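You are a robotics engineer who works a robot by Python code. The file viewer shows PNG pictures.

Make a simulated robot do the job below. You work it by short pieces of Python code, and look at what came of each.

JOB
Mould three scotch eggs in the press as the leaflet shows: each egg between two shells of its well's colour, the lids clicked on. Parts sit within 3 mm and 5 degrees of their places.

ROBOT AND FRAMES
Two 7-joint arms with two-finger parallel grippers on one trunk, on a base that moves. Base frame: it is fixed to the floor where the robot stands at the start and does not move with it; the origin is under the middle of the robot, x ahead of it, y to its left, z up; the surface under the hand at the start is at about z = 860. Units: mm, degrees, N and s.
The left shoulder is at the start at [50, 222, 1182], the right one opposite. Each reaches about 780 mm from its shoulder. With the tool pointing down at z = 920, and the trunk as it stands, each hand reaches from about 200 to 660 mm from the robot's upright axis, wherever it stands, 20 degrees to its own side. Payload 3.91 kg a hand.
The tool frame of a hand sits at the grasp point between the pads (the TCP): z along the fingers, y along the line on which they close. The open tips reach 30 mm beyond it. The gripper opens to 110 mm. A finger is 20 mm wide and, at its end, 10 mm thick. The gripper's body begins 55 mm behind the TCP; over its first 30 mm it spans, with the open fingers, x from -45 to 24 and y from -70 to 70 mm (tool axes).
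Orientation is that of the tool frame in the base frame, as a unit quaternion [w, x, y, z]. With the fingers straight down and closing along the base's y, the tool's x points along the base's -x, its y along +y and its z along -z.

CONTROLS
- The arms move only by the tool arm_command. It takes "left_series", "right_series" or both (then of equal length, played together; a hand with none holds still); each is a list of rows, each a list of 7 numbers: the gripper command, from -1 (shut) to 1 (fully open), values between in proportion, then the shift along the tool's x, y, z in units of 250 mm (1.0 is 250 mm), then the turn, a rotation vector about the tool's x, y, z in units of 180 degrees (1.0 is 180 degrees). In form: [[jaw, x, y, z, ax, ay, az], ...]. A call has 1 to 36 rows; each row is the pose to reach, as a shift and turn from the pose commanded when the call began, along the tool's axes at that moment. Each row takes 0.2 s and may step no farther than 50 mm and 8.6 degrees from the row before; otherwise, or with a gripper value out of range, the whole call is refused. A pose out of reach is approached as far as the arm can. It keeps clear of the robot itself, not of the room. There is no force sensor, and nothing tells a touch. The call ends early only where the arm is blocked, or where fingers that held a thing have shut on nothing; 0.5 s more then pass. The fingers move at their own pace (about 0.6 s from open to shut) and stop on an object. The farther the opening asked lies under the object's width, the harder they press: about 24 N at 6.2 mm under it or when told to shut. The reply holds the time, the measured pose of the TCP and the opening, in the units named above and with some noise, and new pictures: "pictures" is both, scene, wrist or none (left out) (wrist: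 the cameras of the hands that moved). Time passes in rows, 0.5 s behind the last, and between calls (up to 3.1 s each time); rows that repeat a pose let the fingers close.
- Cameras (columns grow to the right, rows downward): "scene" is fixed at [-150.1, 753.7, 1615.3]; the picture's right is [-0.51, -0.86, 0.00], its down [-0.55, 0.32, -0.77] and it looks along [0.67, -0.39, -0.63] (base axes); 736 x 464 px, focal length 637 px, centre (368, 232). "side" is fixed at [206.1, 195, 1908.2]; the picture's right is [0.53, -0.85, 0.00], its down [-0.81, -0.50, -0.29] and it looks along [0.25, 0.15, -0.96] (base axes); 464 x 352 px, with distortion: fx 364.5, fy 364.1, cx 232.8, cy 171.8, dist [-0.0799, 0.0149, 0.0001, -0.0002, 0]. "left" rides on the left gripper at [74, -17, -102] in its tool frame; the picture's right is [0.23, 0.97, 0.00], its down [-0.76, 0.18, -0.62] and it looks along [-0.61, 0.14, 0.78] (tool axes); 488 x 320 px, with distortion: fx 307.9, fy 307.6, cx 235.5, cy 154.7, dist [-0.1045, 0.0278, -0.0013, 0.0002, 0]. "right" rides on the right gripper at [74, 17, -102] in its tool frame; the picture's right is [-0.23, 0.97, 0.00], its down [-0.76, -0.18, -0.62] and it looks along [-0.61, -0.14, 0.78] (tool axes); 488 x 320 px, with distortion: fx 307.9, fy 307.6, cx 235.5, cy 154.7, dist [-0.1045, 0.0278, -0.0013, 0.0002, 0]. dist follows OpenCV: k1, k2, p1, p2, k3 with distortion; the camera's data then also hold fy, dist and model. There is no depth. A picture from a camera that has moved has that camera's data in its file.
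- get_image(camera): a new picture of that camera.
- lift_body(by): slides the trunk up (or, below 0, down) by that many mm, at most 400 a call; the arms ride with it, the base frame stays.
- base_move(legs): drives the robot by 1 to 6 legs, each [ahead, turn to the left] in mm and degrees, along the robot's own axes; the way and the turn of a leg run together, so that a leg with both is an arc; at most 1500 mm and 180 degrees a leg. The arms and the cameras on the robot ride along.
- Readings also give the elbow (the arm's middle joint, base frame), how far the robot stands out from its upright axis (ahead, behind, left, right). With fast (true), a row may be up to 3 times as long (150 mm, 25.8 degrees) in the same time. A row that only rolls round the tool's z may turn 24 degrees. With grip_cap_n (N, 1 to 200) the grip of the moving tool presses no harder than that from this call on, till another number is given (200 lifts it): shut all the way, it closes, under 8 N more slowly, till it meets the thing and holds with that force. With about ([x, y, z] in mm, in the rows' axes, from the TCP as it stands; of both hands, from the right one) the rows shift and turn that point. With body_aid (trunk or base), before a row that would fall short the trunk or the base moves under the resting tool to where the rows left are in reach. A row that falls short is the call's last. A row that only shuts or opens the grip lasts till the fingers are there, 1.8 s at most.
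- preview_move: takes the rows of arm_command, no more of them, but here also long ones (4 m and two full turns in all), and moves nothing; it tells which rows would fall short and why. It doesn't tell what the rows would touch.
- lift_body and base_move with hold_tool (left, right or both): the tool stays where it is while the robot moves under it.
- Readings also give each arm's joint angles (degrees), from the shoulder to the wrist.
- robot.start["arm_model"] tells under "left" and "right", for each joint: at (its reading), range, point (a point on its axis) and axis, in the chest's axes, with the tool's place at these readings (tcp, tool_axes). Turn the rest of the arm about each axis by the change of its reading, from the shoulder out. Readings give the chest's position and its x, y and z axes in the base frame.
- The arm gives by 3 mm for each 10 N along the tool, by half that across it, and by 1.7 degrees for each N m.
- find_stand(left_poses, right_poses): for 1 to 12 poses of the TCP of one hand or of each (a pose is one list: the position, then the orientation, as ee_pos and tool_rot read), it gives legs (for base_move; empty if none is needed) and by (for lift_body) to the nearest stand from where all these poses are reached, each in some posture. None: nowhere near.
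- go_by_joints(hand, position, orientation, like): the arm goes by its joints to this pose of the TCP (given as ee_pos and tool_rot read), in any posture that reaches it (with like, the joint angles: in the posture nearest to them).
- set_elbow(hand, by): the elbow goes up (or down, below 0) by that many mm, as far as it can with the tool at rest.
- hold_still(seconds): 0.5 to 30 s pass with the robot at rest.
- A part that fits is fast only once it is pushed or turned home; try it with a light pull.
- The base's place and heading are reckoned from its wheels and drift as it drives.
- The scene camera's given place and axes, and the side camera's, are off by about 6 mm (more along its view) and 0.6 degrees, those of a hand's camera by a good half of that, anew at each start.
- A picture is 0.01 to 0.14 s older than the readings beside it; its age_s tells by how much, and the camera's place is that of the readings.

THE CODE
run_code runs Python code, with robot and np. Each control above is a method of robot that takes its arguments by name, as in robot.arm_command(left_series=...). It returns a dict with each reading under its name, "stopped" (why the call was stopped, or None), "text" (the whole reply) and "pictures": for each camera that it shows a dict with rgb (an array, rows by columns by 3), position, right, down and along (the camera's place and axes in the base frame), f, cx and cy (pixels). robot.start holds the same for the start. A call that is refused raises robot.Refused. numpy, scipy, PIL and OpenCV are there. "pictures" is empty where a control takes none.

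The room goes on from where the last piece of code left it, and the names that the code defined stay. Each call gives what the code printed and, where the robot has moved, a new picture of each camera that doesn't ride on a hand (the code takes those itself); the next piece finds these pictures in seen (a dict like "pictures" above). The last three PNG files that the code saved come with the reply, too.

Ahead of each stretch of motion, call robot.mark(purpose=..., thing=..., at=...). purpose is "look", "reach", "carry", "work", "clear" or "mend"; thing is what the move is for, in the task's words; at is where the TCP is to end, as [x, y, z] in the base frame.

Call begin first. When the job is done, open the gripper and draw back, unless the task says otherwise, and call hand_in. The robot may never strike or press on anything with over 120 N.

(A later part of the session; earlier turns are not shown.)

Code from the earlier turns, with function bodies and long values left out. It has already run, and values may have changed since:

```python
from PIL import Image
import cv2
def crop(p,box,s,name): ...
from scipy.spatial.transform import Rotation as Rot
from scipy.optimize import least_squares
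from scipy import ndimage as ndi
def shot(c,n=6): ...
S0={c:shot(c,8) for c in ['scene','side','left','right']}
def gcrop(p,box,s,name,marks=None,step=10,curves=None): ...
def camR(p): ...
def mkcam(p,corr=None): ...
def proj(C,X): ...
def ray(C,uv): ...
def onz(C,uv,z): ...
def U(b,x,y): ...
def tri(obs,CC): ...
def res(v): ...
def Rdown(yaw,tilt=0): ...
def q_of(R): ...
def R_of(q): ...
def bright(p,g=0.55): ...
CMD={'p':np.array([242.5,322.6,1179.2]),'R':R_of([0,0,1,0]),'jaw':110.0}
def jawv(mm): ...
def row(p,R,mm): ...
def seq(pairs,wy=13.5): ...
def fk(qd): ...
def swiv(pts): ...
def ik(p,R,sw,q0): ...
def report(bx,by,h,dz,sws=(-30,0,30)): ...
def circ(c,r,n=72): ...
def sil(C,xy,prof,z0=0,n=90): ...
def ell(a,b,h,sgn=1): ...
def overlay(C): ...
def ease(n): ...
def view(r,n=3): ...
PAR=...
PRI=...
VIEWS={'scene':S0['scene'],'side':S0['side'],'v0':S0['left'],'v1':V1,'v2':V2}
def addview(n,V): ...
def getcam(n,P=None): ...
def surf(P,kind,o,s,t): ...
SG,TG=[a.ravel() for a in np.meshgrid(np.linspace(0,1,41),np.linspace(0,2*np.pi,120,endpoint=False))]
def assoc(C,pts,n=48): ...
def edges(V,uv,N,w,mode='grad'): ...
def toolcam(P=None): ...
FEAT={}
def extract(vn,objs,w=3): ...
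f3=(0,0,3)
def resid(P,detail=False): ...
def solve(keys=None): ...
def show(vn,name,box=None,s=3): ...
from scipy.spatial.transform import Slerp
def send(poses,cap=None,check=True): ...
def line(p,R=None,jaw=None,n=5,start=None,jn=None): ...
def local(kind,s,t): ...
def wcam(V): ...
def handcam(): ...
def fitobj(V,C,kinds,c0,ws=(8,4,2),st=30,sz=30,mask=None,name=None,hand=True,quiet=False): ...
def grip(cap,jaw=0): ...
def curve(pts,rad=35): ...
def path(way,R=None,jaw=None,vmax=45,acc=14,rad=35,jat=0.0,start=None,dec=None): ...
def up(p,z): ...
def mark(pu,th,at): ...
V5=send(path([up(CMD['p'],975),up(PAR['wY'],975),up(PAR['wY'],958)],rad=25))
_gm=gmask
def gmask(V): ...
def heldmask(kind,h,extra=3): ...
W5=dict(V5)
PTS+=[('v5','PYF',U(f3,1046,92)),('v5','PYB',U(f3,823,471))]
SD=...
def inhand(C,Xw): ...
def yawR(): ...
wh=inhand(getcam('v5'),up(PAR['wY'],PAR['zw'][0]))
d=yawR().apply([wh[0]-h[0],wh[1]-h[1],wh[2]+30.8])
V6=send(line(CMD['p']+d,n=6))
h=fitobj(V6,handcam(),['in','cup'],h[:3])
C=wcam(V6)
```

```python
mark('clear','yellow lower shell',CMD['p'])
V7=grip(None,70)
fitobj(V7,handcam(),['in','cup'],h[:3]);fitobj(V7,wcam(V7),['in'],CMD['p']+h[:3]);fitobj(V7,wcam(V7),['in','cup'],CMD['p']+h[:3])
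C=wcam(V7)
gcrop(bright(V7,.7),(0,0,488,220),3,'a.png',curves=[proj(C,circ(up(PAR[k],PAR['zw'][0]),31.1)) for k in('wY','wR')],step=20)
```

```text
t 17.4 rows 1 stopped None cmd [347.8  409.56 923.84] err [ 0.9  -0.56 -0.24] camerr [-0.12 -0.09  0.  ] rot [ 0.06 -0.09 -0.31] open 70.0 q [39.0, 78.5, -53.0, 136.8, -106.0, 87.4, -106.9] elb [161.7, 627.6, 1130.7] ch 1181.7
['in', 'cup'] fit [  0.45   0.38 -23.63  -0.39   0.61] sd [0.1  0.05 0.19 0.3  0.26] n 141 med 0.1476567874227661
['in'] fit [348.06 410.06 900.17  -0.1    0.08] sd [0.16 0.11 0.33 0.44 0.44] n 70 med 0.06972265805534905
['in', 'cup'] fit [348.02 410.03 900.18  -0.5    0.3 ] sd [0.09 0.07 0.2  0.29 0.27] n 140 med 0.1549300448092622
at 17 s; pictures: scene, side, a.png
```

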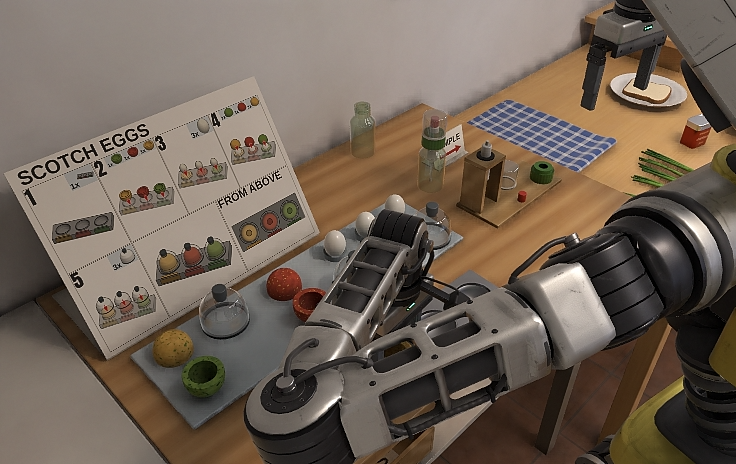

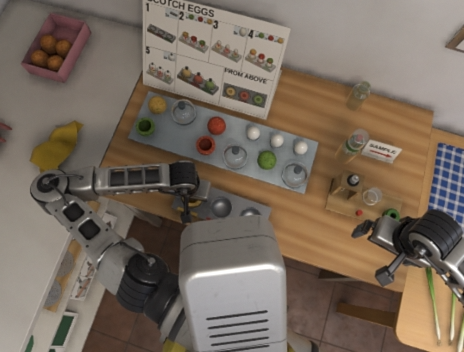

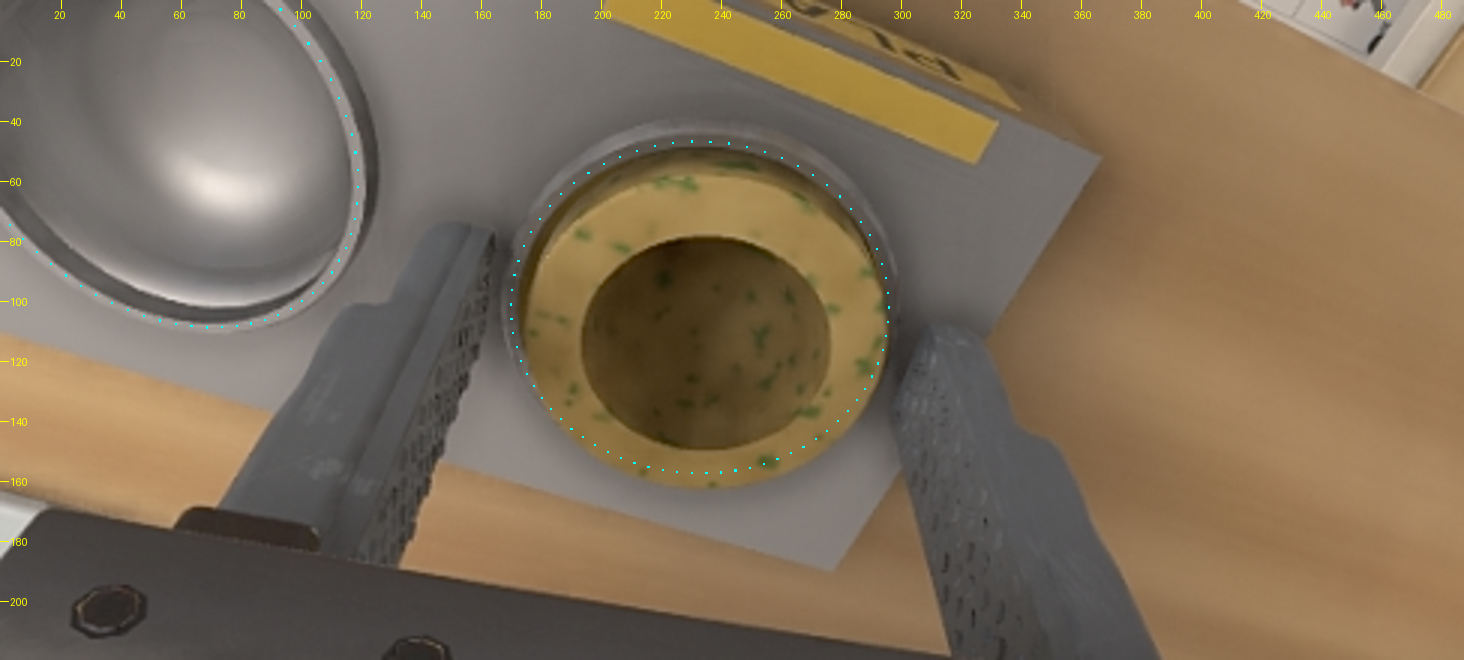

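```python
def worldmask(V,items,extra=3):
    m=np.zeros((320,488),np.uint8);C=wcam(V)
    for kind,c in items:
        i,uv,N=assoc(C,np.array(c)+local(kind,SG,TG));cv2.fillConvexPoly(m,(uv+extra*N).round().astype(np.int32),1)
    return m
SEAT={'cY':np.array([348.04,410.05,900.2])}
W=dict(V7);W['mask']=worldmask(V7,[('cup',SEAT['cY'])],1);addview('v7',W);PRI['nv7']=PRI['nv5']
PTS+=[('v7','PYF',U(f3,1103,157)),('v7','PYB',U(f3,834,571))]
extract('v7',['wY','wR'],2);c,SD=solve()
for k in ['hc','zt','zp','zw','ring','cR','cG','wY','wR','wG','nv5','nv7']: print(k,PAR[k],SD[k])
g=up(PAR['cR'],923.6)+[-.3,0,0]
mark('reach','red lower shell',g)
V8=send(path([up(CMD['p'],962),up(g,962),g],jaw=70,rad=25,dec=10))
h=fitobj(V8,handcam(),['in','cup'],[0,0,-23.5],name='a.png')
if np.abs(h[:2]).max()<1.6 and abs(h[2]+23.8)<1:
    V9=grip(10);h=fitobj(V9,handcam(),['in','cup'],h[:3],name='a.png')
```

```text
hc [ 0.89  0.8  -0.79  0.07  0.17 -0.09] [0.3  0.39 0.58 0.08 0.08 0.1 ]
zt [865.81] [0.86]
zp [887.33] [0.89]
zw [892.4] [0.81]
ring [31.14] [0.07]
cR [501.54 463.93] [0.5  0.38]
cG [456.14 654.55] [0.56 0.48]
wY [348.55 409.33] [0.44 0.35]
wR [366.42 323.27] [0.54 0.39]
wG [384.84 237.31] [0.67 0.47]
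nv5 [-0.06  0.13 -0.43 -0.02  0.16 -0.22] [0.35 0.33 0.4  0.1  0.12 0.13]
nv7 [-0.15 -0.1  -0.32  0.03  0.03 -0.16] [0.33 0.32 0.38 0.1  0.1  0.12]
t 19.6 rows 9 stopped None cmd [501.24 463.93 923.6 ] err [ 1.06 -0.53  0.9 ] camerr [ 0.35 -0.19  0.96] rot [ 0.01 -0.13 -0.35] open 70.0 q [53.2, 59.7, -54.2, 98.8, -107.0, 95.4, -129.9] elb [245.1, 591.8, 1095.1] ch 1181.4
['in', 'cup'] fit [ -0.25  -0.16 -24.13   0.09   0.56] sd [0.08 0.04 0.16 0.29 0.24] n 143 med 0.1115347342893705
t 20.6 rows 1 stopped None cmd [501.24 463.93 923.6 ] err [ 0.96 -0.43  0.9 ] camerr [ 0.19 -0.13  0.91] rot [ 0.04 -0.16 -0.35] open 57.1 q [53.2, 59.8, -54.2, 98.8, -107.1, 95.4, -129.9] elb [245.1, 591.8, 1095.1] ch 1181.4
['in', 'cup'] fit [ -0.01   0.27 -24.26   0.06   0.52] sd [0.09 0.05 0.18 0.31 0.24] n 123 med 0.12674754353378154
at 21 s; pictures: scene, side, a.png
```

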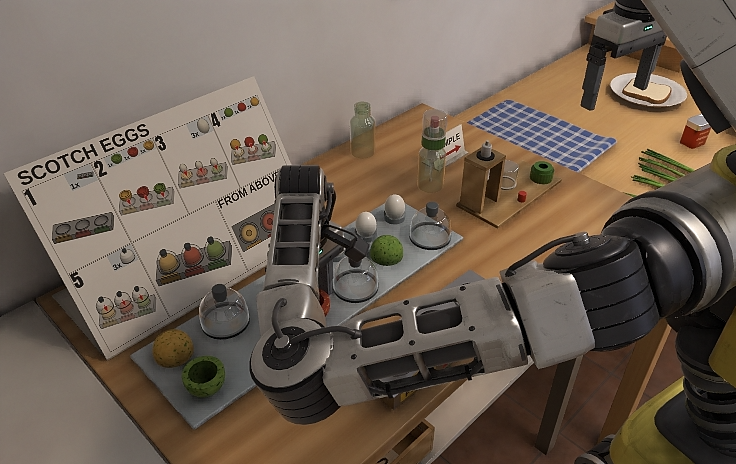

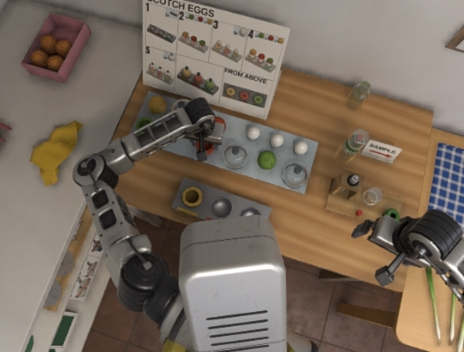

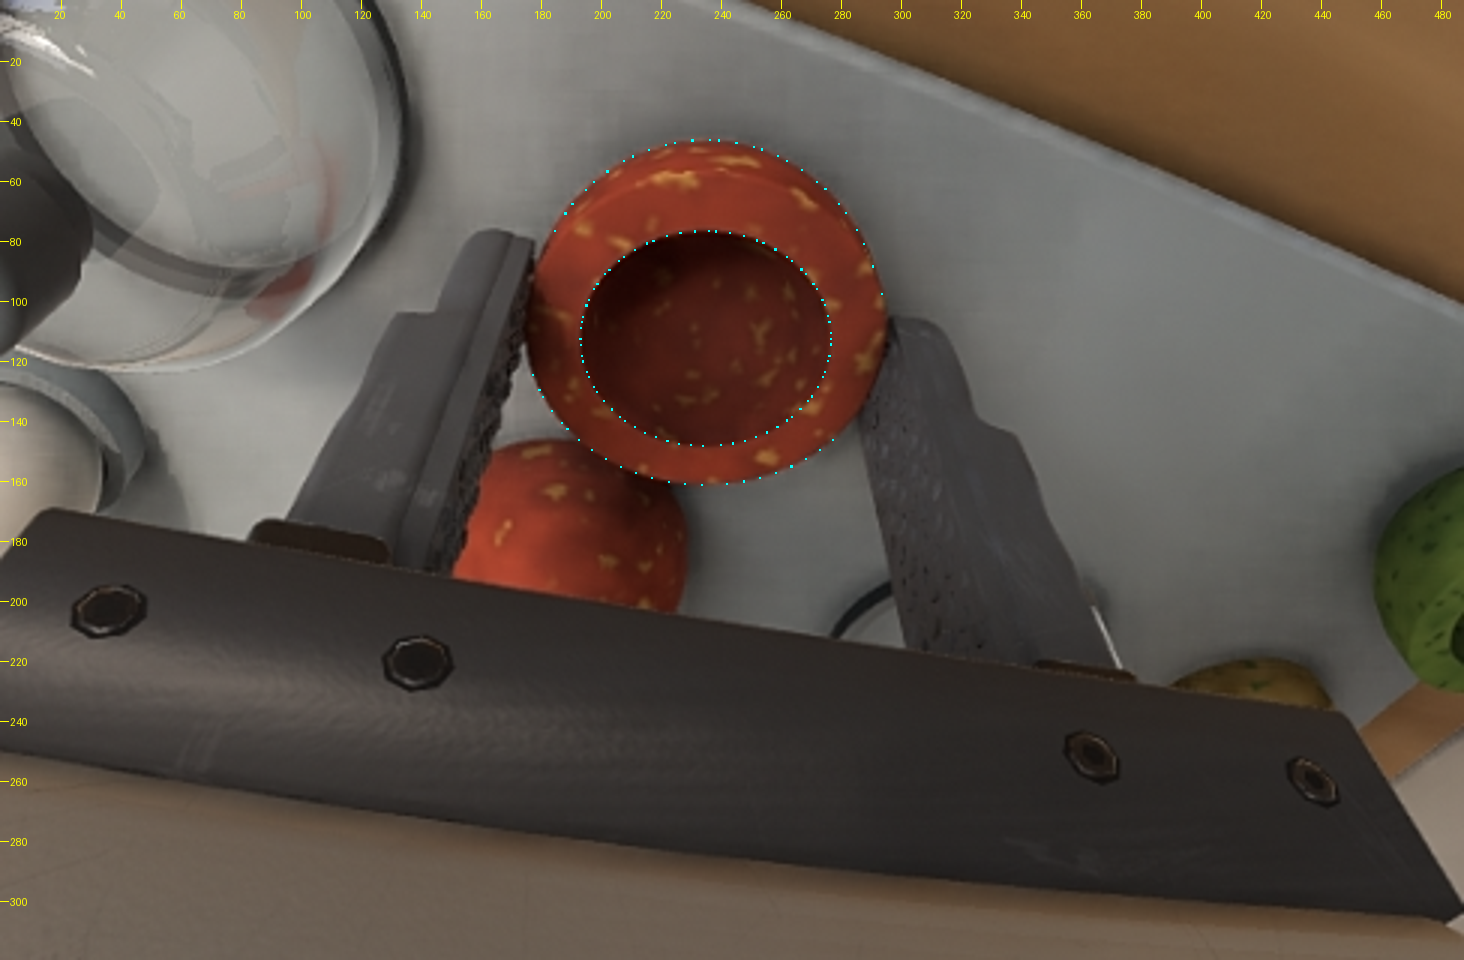

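```python
def target(xy,z,h,R=None):
    Ry=(R or CMD['R'])*Rot.from_matrix(np.diag([-1.,1,-1]));return up(xy,z)-Ry.apply(h[:3])
g=target(PAR['wR'],900.3,h);mark('carry','red lower shell',g)
ps=path([up(CMD['p'],978),up(g,978),up(g,g[2]+.8)],rad=[25,22],dec=8);ps.append((g,ps[-1][1],ps[-1][2]))
V10=send(ps)
h=fitobj(V10,handcam(),['in','cup'],h[:3]);fitobj(V10,wcam(V10),['in'],CMD['p']+h[:3])
def wells(V,name='a.png',extra=[]):
    C=wcam(V);gcrop(bright(V,.7),(0,0,488,240),3,name,curves=[proj(C,circ(up(PAR[k],PAR['zw'][0]),31.2)) for k in('wY','wR','wG')]+extra,step=20)
wells(V10)
```

```text
t 23.2 rows 12 stopped None cmd [366.52 323.02 924.56] err [ 0.58 -0.72  0.44] camerr [ 1.29 -0.75  1.35] rot [-0.  -0.1 -0.3] open 57.1 q [50.8, 56.9, -63.3, 135.1, -109.8, 99.0, -90.8] elb [250.5, 584.0, 1074.7] ch 1181.7
['in', 'cup'] fit [ -0.06   0.25 -24.18   0.02   0.62] sd [0.12 0.05 0.23 0.33 0.29] n 120 med 0.1564870531218004
['in'] fit [367.84 322.57 901.52   0.15  -0.1 ] sd [0.16 0.11 0.33 0.45 0.46] n 72 med 0.07095474418192968
at 23 s; pictures: scene, side, a.png
```

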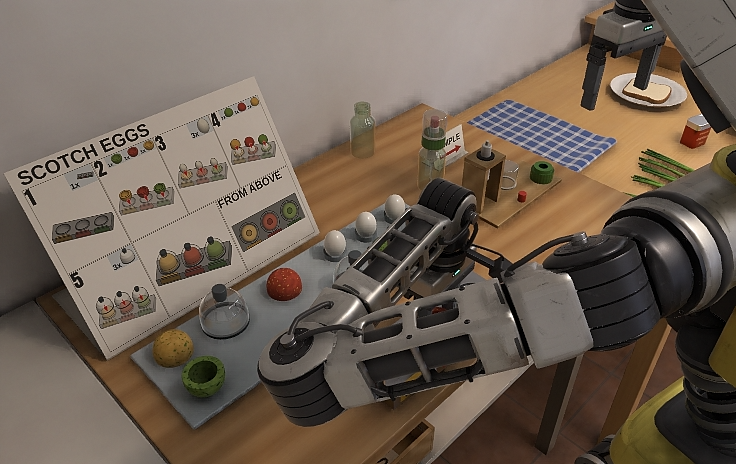

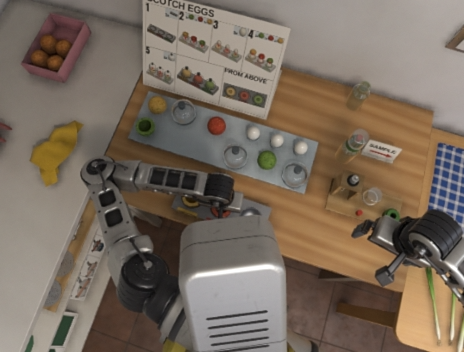

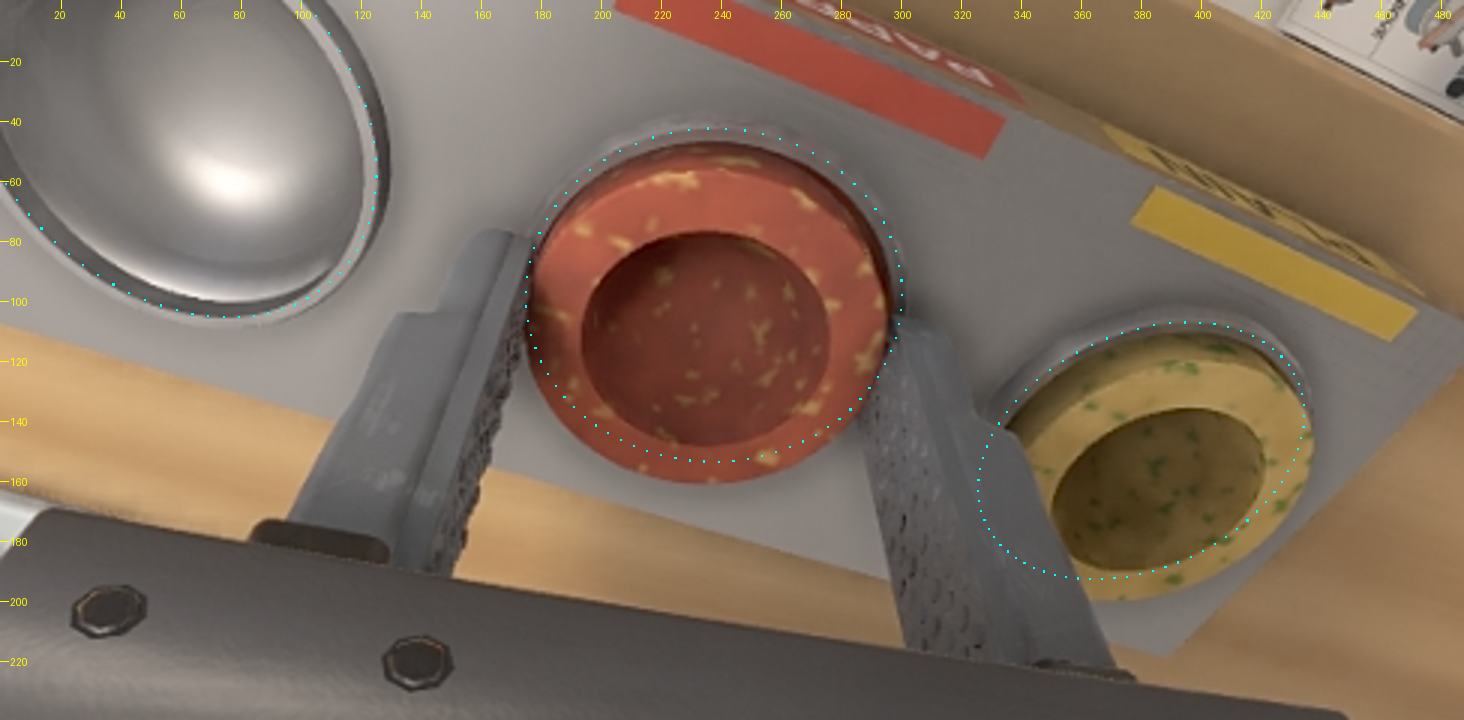

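```python
mark('clear','red lower shell',CMD['p'])
V11=grip(None,70)
SEAT['cR']=fitobj(V11,wcam(V11),['in'],CMD['p']+h[:3])[:3];fitobj(V11,wcam(V11),['in'],SEAT['cY'],ws=(3,2))
W=dict(V11);W['mask']=worldmask(V11,[('cup',SEAT['cY']),('cup',SEAT['cR'])],1);addview('v11',W);PRI['nv11']=PRI['nv5']
addview('v8',V8);PRI['nv8']=PRI['nv5']
extract('v11',['wY','wR','wG'],2.5);extract('v8',['cR','dR'],3);c,SD=solve()
for k in ['hc','zt','zp','zw','ring','cR','cG','wY','wR','wG','nv8','nv11']: print(k,PAR[k],SD[k])
fitobj(V11,getcam('v11'),['in'],SEAT['cR'])
wells(V11,'b.png')
g=up(PAR['cG'],923.3)+[-.3,0,0]
mark('reach','green lower shell',g)
V12=send(path([up(CMD['p'],962),up(g,962),g],R=Rdown(32),jaw=70,rad=25,dec=10))
h=fitobj(V12,handcam(),['in','cup'],[0,0,-23.5],name='a.png')
if np.abs(h[:2]).max()<1.8 and abs(h[2]+23.8)<1:
    V13=grip(10);h=fitobj(V13,handcam(),['in','cup'],h[:3],name='a.png')
```

```text
t 23.7 rows 1 stopped None cmd [366.52 323.02 924.56] err [ 0.68 -0.82  0.44] camerr [ 1.4  -0.8   1.24] rot [-0.03 -0.11 -0.31] open 70.0 q [50.8, 56.9, -63.3, 135.1, -109.8, 99.0, -90.8] elb [250.5, 584.0, 1074.7] ch 1181.6
['in'] fit [367.8  322.52 900.86   0.06   0.01] sd [0.16 0.1  0.32 0.44 0.45] n 71 med 0.055177754781826086
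['in'] fit [348.57 408.44 902.27  -0.52   0.26] sd [0.79 3.86 3.71 1.35 0.71] n 40 med 0.05597450562853222
hc [ 0.85  0.74 -0.8   0.04  0.18 -0.01] [0.29 0.38 0.57 0.08 0.08 0.09]
zt [866.17] [0.82]
zp [887.27] [0.85]
zw [892.23] [0.75]
ring [31.14] [0.06]
cR [501.5  463.85] [0.45 0.34]
cG [456.33 654.51] [0.53 0.46]
wY [348.62 409.39] [0.39 0.32]
wR [366.38 323.29] [0.45 0.34]
wG [384.76 237.34] [0.56 0.39]
nv8 [ 0.22 -0.29  0.59  0.01  0.01  0.01] [0.32 0.33 0.39 0.1  0.09 0.11]
nv11 [-0.19  0.18 -0.35 -0.02  0.04  0.64] [0.35 0.35 0.45 0.11 0.11 0.19]
['in'] fit [367.72 322.62 901.26   0.43   0.17] sd [0.15 0.1  0.32 0.45 0.46] n 71 med 0.06163844846827833
t 26.8 rows 13 stopped None cmd [456.03 654.51 923.3 ] err [-0.13  0.49 -0.7 ] camerr [-0.83  0.31 -0.47] rot [ 0.09 -0.05 -0.26] open 70.0 q [48.2, 78.1, -52.6, 81.4, -97.4, 85.1, -149.4] elb [167.8, 627.0, 1136.8] ch 1181.6
['in', 'cup'] fit [ -0.19  -0.88 -22.6    0.     0.63] sd [0.09 0.05 0.17 0.31 0.24] n 140 med 0.13523036607329475
at 27 s; pictures: scene, side, b.png, a.png
```

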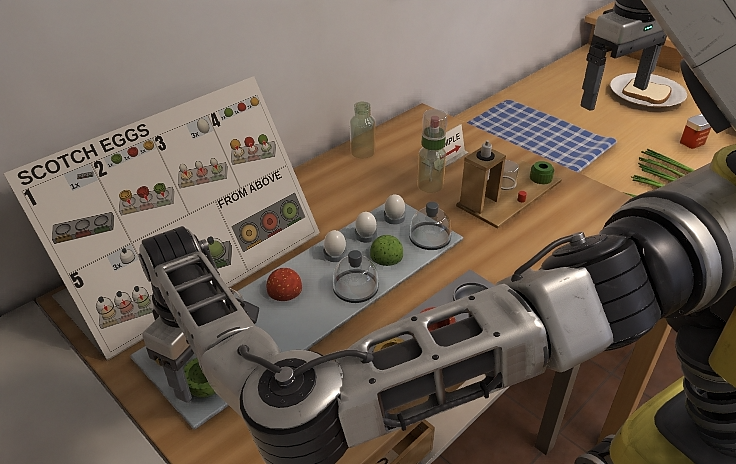

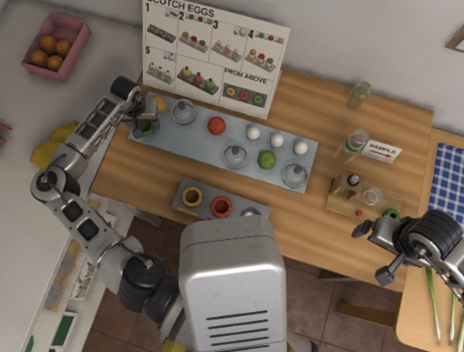

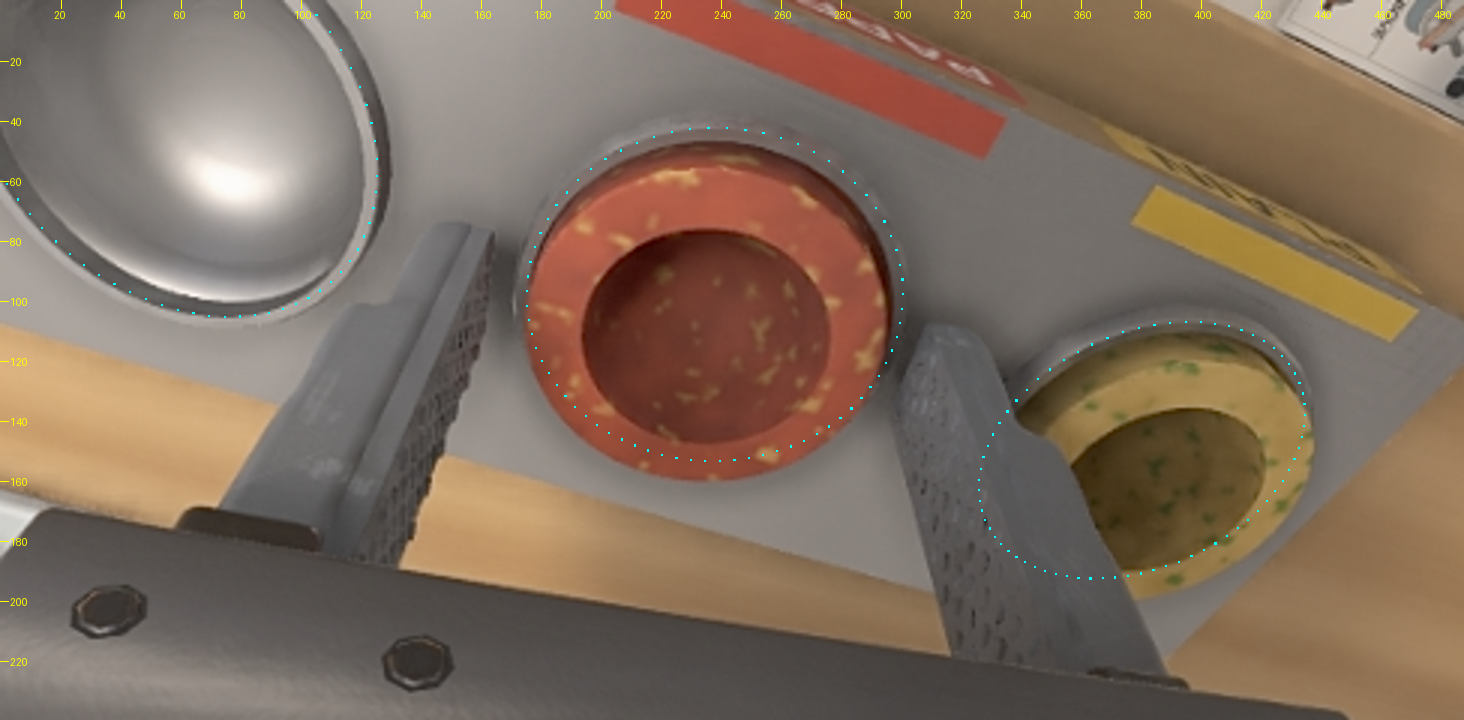

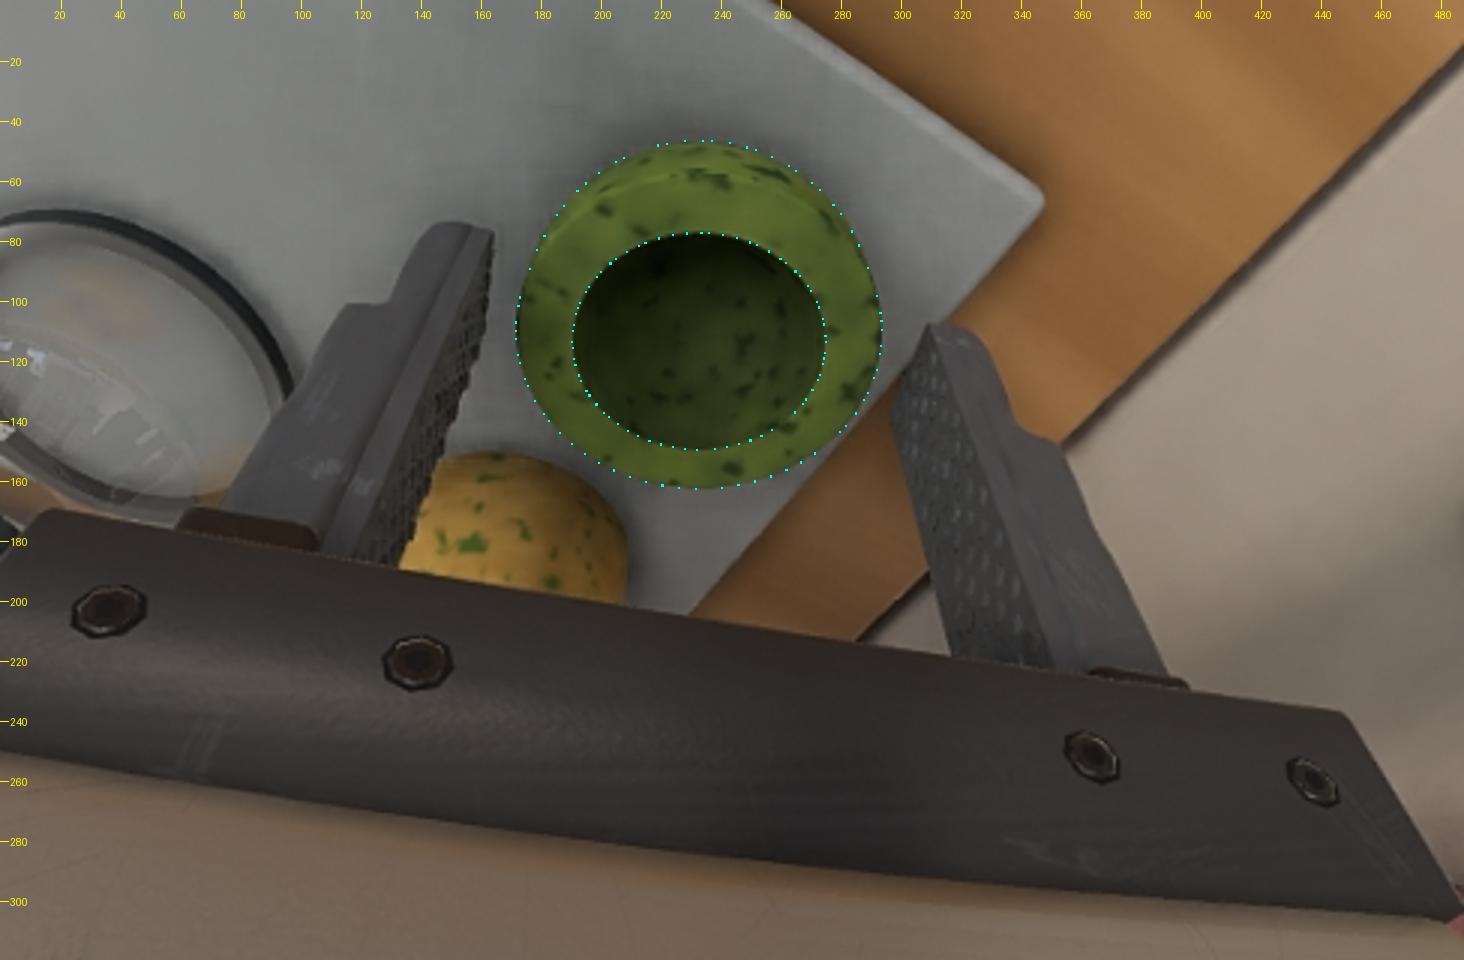

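```python
V13=grip(10);h=fitobj(V13,handcam(),['in','cup'],h[:3])
def shiftof(A,B,box):
    x0,y0,x1,y1=box;yy,xx=np.mgrid[y0:y1,x0:x1];a=ndi.gaussian_filter(A['fl'],(.8,.8,0))[y0:y1,x0:x1];Bs=ndi.gaussian_filter(B['fl'],(.8,.8,0))
    def f(v): return np.concatenate([(ndi.map_coordinates(Bs[...,c],[yy+v[1],xx+v[0]],order=1)*v[2]+v[3]-a[...,c]).ravel() for c in range(3)])
    return least_squares(f,[.1,.1,1,0],diff_step=1e-2,loss='soft_l1',f_scale=3).x[:2]
Sn=shot('scene',6);Dn=shot('side',6)
print('scene PGB',shiftof(S0['scene'],Sn,(455,264,484,280)),'ref',shiftof(S0['scene'],Sn,(445,225,468,250)))
print('side PYB',shiftof(S0['side'],Dn,(179,172,192,183)),'PGB',shiftof(S0['side'],Dn,(262,201,277,213)),'ref',shiftof(S0['side'],Dn,(295,183,311,198)))
a=gcrop(S0['scene'],(425,255,515,305),8,None);b=gcrop(Sn,(425,255,515,305),8,None);c=gcrop(S0['side'],(165,170,285,225),6,None);d=gcrop(Dn,(165,170,285,225),6,None)
im=Image.new('RGB',(1440,730));im.paste(a,(0,0));im.paste(b,(720,0));im.paste(c,(0,400));im.paste(d,(720,400));im.save('a.png')
```

```text
t 27.9 rows 1 stopped None cmd [456.03 654.51 923.3 ] err [-0.33  0.49 -0.7 ] camerr [-0.93  0.35 -0.45] rot [ 0.11 -0.05 -0.26] open 56.1 q [48.2, 78.1, -52.6, 81.5, -97.4, 85.1, -149.4] elb [167.8, 627.0, 1136.8] ch 1181.6
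['in', 'cup'] fit [ -0.06   0.23 -22.65   0.06   0.61] sd [0.09 0.05 0.18 0.32 0.24] n 117 med 0.11162032881888118
scene PGB [-0.03 -0.06] ref [-0.08  0.06]
side PYB [0.15 0.25] PGB [-0.05  0.05] ref [-0.06  0.09]
at 28 s; pictures: scene, side, a.png
```

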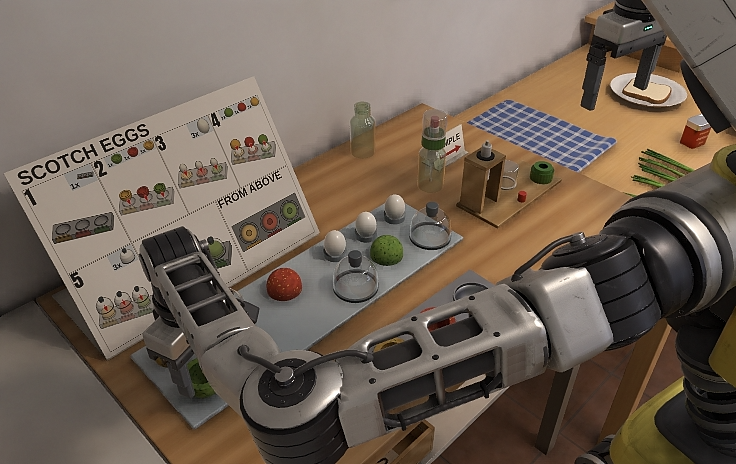

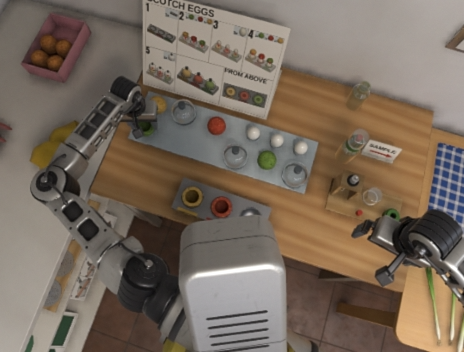

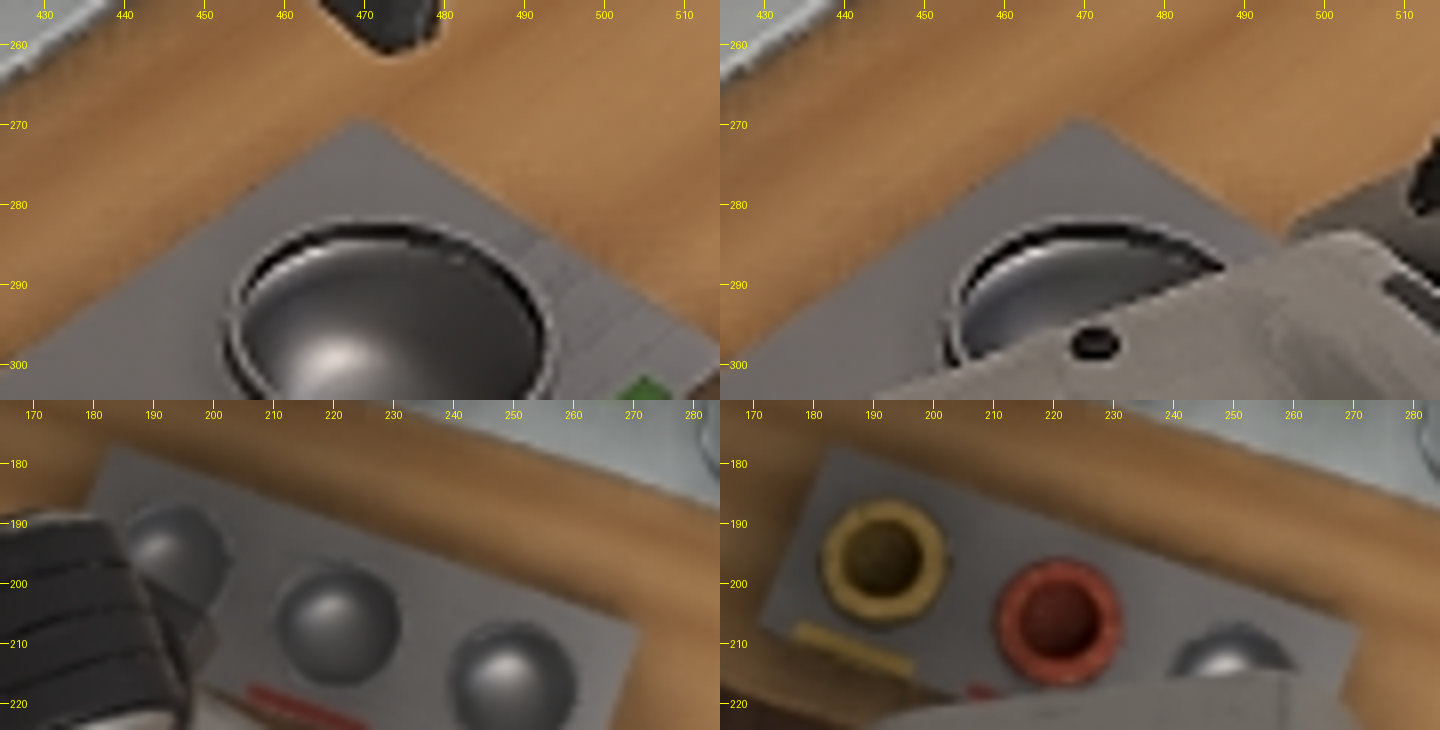

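```python
Rn=Rdown(20)
g=target(PAR['wG'],900.6,h,Rn);mark('carry','green lower shell',g)
V14=send(path([up(CMD['p'],978),up(g,978),up(g,956)],R=Rn,rad=[25,20],dec=10))
h=fitobj(V14,handcam(),['in','cup'],h[:3])
w0=inhand(wcam(V14),up(PAR['wG'],PAR['zw'][0]));print(w0)
wh=fitobj(V14,handcam(),['ring'],w0,ws=(3,2,1.5),st=.3,sz=.7,mask=heldmask('cup',h))
wells(V14,extra=[fitobj.curve])
gcrop(bright(V14,.7),(160,0,320,110),8,'b.png',curves=[fitobj.curve])
```

```text
t 31.2 rows 15 stopped None cmd [384.89 237.14 956.  ] err [-0.59 -0.34  0.8 ] camerr [-0.57 -0.41  1.27] rot [-0.04  0.27 -0.  ] open 56.1 q [71.5, 39.2, -78.7, 128.3, -101.3, 98.3, -75.2] elb [340.2, 520.6, 1111.0] ch 1181.5
['in', 'cup'] fit [  0.07   0.26 -22.91  -0.16   0.37] sd [0.1  0.05 0.2  0.32 0.26] n 119 med 0.1315694575081256
[  0.93   0.36 -65.03]
['ring'] fit [  0.73   0.06 -65.38   0.02  -0.01] sd [0.16 0.08 0.61 0.29 0.3 ] n 36 med 0.08621843271418887
at 31 s; pictures: scene, side, a.png, b.png
```

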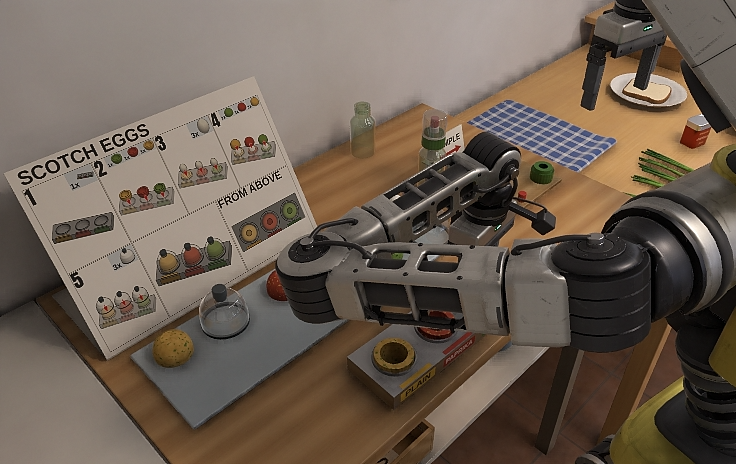

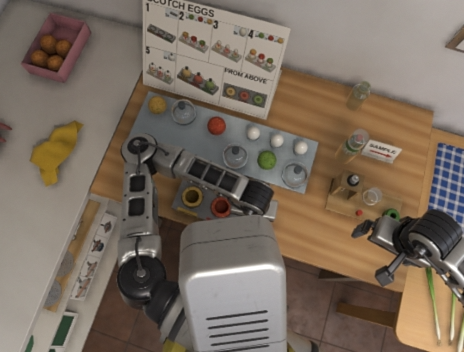

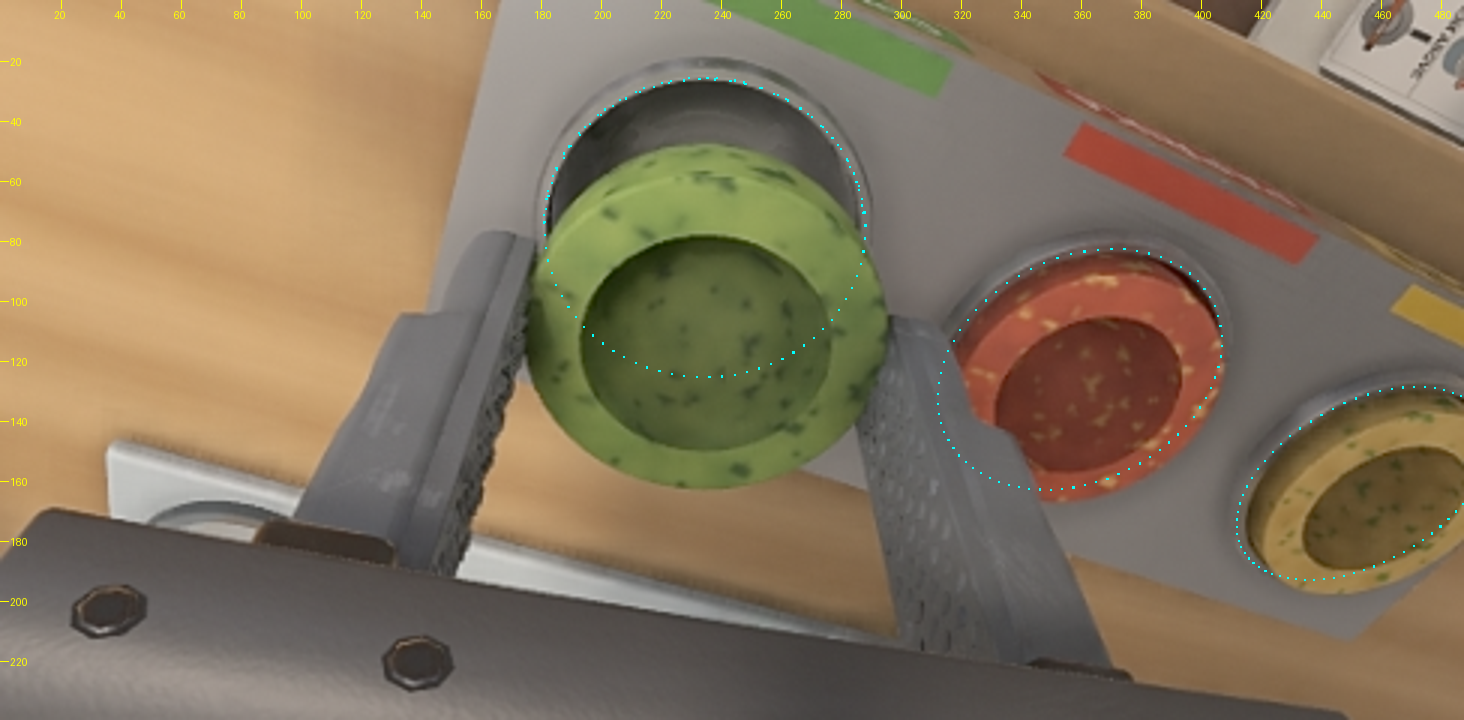

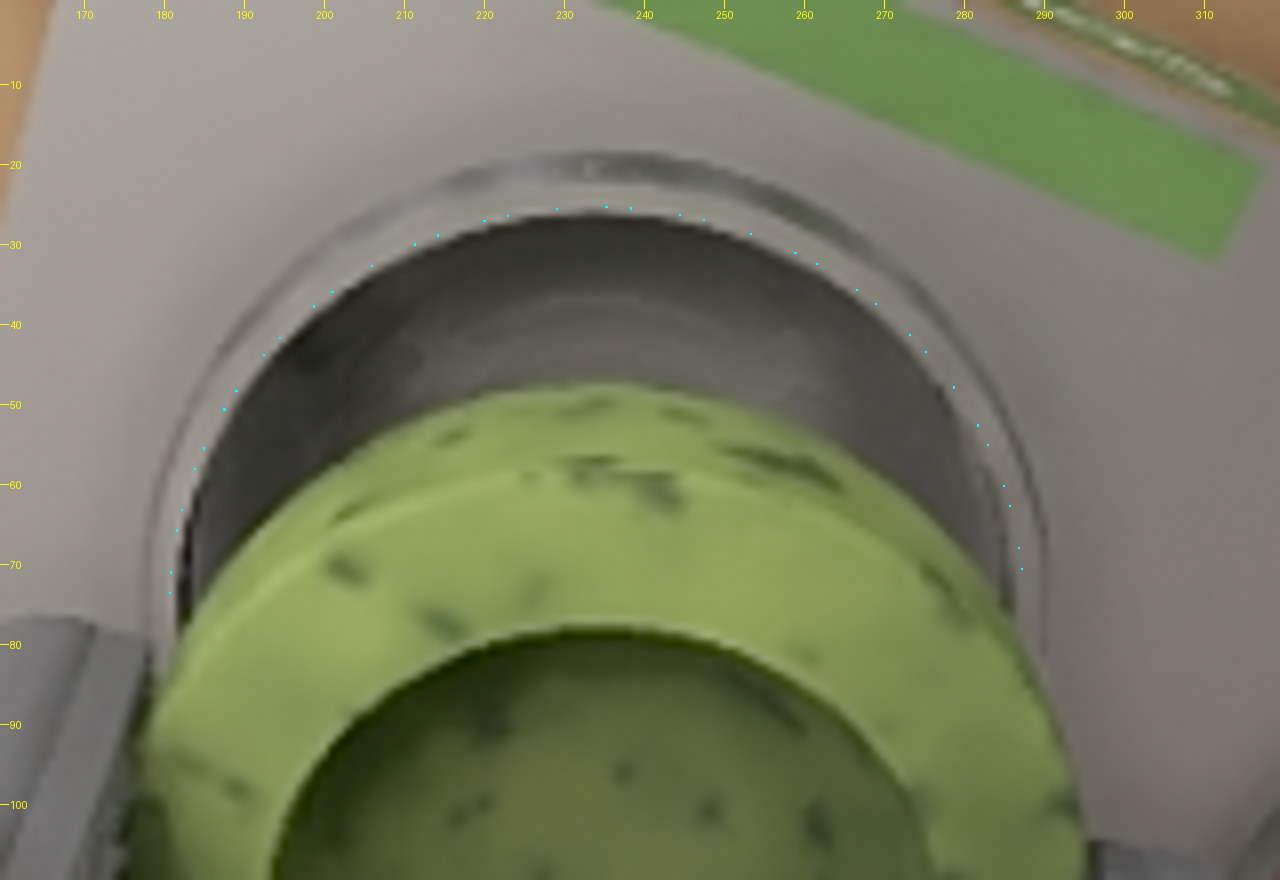

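```python
PAR['lip']=np.array([30.45])
_surf=surf
def surf(P,kind,o,s,t):
    if kind=='lip': return np.stack([P[o][0]+P['lip'][0]*np.cos(t),P[o][1]+P['lip'][0]*np.sin(t),P['zw'][0]+0*t],-1)
    return _surf(P,kind,o,s,t)
_local=local
def local(kind,s,t):
    if kind=='lip': return np.stack([PAR['lip'][0]*np.cos(t),PAR['lip'][0]*np.sin(t),0*t],-1)
    return _local(kind,s,t)
def extract_lip(vn,objs,w=2.5):
    V=VIEWS[vn];C=getcam(vn);m=gmask(V)
    for o in objs:
        FEAT.pop((vn,o,'ring'),None)
        i,uv,N=assoc(C,surf(PAR,'lip',o,SG,TG));q,ok=edges(V,uv,N,w,'up')
        ok&=(uv[:,0]>4)&(uv[:,0]<483)&(uv[:,1]>4)&(m[np.clip(uv[:,1].astype(int),0,319),np.clip(uv[:,0].astype(int),0,487)]==0)
        if ok.sum()>6: FEAT[vn,o,'lip']=(SG[i][ok],TG[i][ok],N[ok],q[ok])
W=dict(V14);W['mask']=heldmask('cup',h)|worldmask(V14,[('cup',SEAT['cY']),('cup',SEAT['cR'])],0);addview('v14',W)
addview('v12',V12);extract('v12',['cG','dY'],4)
for n in VIEWS:
    if n[0]=='v': PRI['n'+n]=(np.zeros(6),np.array([.5,.5,.5,.2,.2,.25]))
PTS+=[('v14','PYB',U(f3,1351,640)),('v14','TNR',U(f3,106,450))]
for w in (2.5,1.5):
    for n in('v5','v7'): extract_lip(n,['wY','wR'],w)
    for n in('v11','v14'): extract_lip(n,['wY','wR','wG'],w)
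    c,SD=solve()
print(c)
for k in ['hc','zt','zp','zw','lip','ring','shell','wY','wR','wG','e1','e2','e3','ze','egg']+['n'+n for n in VIEWS if n[0]=='v']: print(k,PAR[k],SD[k])
h=fitobj(V14,handcam(),['in','cup'],h[:3])
wh=inhand(getcam('v14'),up(PAR['wG'],PAR['zw'][0]));print(wh)
d=yawR().apply([wh[0]-h[0],wh[1]-h[1],wh[2]+31.7]);print(d)
if np.abs(d[:2]).max()<2 and -35<d[2]<-32:
    V15=send(line(CMD['p']+d,n=5));h=fitobj(V15,handcam(),['in','cup'],h[:3])
    mark('clear','green lower shell',CMD['p'])
    V16=grip(None,70);fitobj(V16,handcam(),['in'],h[:3]);SEAT['cG']=fitobj(V16,wcam(V16),['in'],CMD['p']+h[:3])[:3];wells(V16)
```

```text
482.9103539171373
hc [ 1.    0.71 -0.81  0.03  0.13 -0.06] [0.33 0.42 0.57 0.11 0.1  0.1 ]
zt [866.42] [0.8]
zp [887.94] [0.82]
zw [893.] [0.73]
lip [30.15] [0.06]
ring [31.17] [0.06]
shell [28.65 35.53  3.24 33.41 19.86] [0.06 0.63 0.12 0.31 0.04]
wY [348.2 408.9] [0.4  0.36]
wR [366.52 323.02] [0.45 0.37]
wG [384.76 237.01] [0.53 0.42]
e1 [612.35 362.16] [0.84 0.54]
e2 [629.55 289.28] [0.9  0.61]
e3 [647.3  216.05] [1.   0.71]
ze [890.45] [1.3]
egg [18.24 26.07 28.29] [0.14 1.07 1.08]
nv0 [ 0.01  0.11 -0.13 -0.06 -0.    0.04] [0.5  0.49 0.48 0.11 0.15 0.18]
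nv1 [ 0.5  -0.02 -0.13  0.07 -0.05 -0.1 ] [0.56 0.44 0.39 0.09 0.09 0.09]
nv2 [-0.15  0.1   0.21  0.01  0.01  0.03] [0.36 0.36 0.3  0.11 0.1  0.1 ]
nv3 [-0.26 -0.28 -0.62  0.02 -0.03 -0.12] [0.35 0.39 0.32 0.13 0.1  0.1 ]
nv5 [ 0.1   0.18 -0.19 -0.02  0.07 -0.2 ] [0.39 0.41 0.35 0.14 0.13 0.14]
nv7 [-0.17 -0.01  0.11  0.01 -0.03 -0.1 ] [0.38 0.38 0.34 0.14 0.13 0.13]
nv11 [ 0.11 -0.14 -0.58  0.06  0.07  0.36] [0.38 0.42 0.47 0.16 0.12 0.18]
nv8 [ 0.12 -0.38  0.35 -0.01  0.   -0.  ] [0.37 0.42 0.35 0.14 0.13 0.18]
nv14 [-0.06  0.22  1.52 -0.03  0.05 -0.02] [0.41 0.46 0.5  0.14 0.12 0.12]
nv12 [-0.11  0.09  0.07  0.05 -0.02 -0.05] [0.4  0.38 0.35 0.13 0.13 0.19]
['in', 'cup'] fit [  0.     0.26 -22.82  -0.23   0.42] sd [0.1  0.05 0.2  0.32 0.26] n 119 med 0.13599730021488127
[ -0.33  -0.3  -63.25]
[ -0.12  -0.64 -31.55]
at 31 s; pictures: none, as the robot has not moved
```

```python
d=np.array([0.1,-0.5,-32.0])
V15=send(line(CMD['p']+d,n=5));h=fitobj(V15,handcam(),['in','cup'],h[:3])
mark('clear','green lower shell',CMD['p'])
V16=grip(None,70);h=fitobj(V16,handcam(),['in'],h[:3]);SEAT['cG']=fitobj(V16,wcam(V16),['in'],CMD['p']+h[:3])[:3];wells(V16)
for V in (V7,V11,V16):
    hh=fitobj(V,handcam(),['in'],[0,0,-24]);fitobj(V,handcam(),['lip'],[0,0,hh[2]-7.8],ws=(3,2,1.5),st=.2,sz=.5,mask=heldmask('cup',hh,-1))
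```

```text
t 32.6 rows 5 stopped None cmd [384.99 236.64 924.  ] err [1.11 0.06 1.4 ] camerr [-0.09 -0.19  1.18] rot [-0.13  0.2   0.06] open 56.1 q [68.1, 39.4, -81.9, 127.1, -106.9, 95.2, -76.4] elb [332.3, 518.3, 1093.0] ch 1181.6
['in', 'cup'] fit [ -0.65   0.11 -21.67  -0.38   1.46] sd [0.14 0.07 0.26 0.37 0.31] n 116 med 0.21821060027021852
t 33.2 rows 1 stopped None cmd [384.99 236.64 924.  ] err [-0.09  1.36 -1.7 ] camerr [ 0.43 -0.46 -1.38] rot [-0.13  0.17  0.1 ] open 70.2 q [68.0, 39.4, -82.0, 127.1, -107.0, 95.1, -76.4] elb [332.3, 518.3, 1093.0] ch 1181.4
['in'] fit [ -0.12   0.1  -23.47  -0.18  -0.08] sd [0.19 0.06 0.35 0.44 0.46] n 71 med 0.07400833535674049
['in'] fit [385.18 236.18 899.18  -0.25   0.07] sd [0.17 0.11 0.35 0.45 0.46] n 71 med 0.06851340270768062
['in'] fit [  0.45   0.4  -23.52   0.1    0.26] sd [0.18 0.06 0.33 0.44 0.45] n 71 med 0.08813087313304942
['lip'] fit [  0.4   -0.54 -31.3   -0.09  -0.06] sd [0.17 0.07 0.44 0.26 0.22] n 41 med 0.1546438595605636
['in'] fit [ -0.06   0.33 -24.94   0.08   0.02] sd [0.17 0.06 0.32 0.44 0.44] n 71 med 0.05112036049464008
['lip'] fit [ -0.33   1.04 -32.75  -0.01   0.02] sd [0.12 0.08 0.39 0.2  0.2 ] n 41 med 0.0975660975676259
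['in'] fit [ -0.12   0.1  -23.47  -0.18  -0.08] sd [0.19 0.06 0.35 0.44 0.46] n 71 med 0.07352646444475708
['lip'] fit [ -0.28   0.29 -31.32   0.     0.02] sd [0.11 0.07 0.35 0.19 0.2 ] n 42 med 0.07365723985231587
at 33 s; pictures: scene, side, a.png
```

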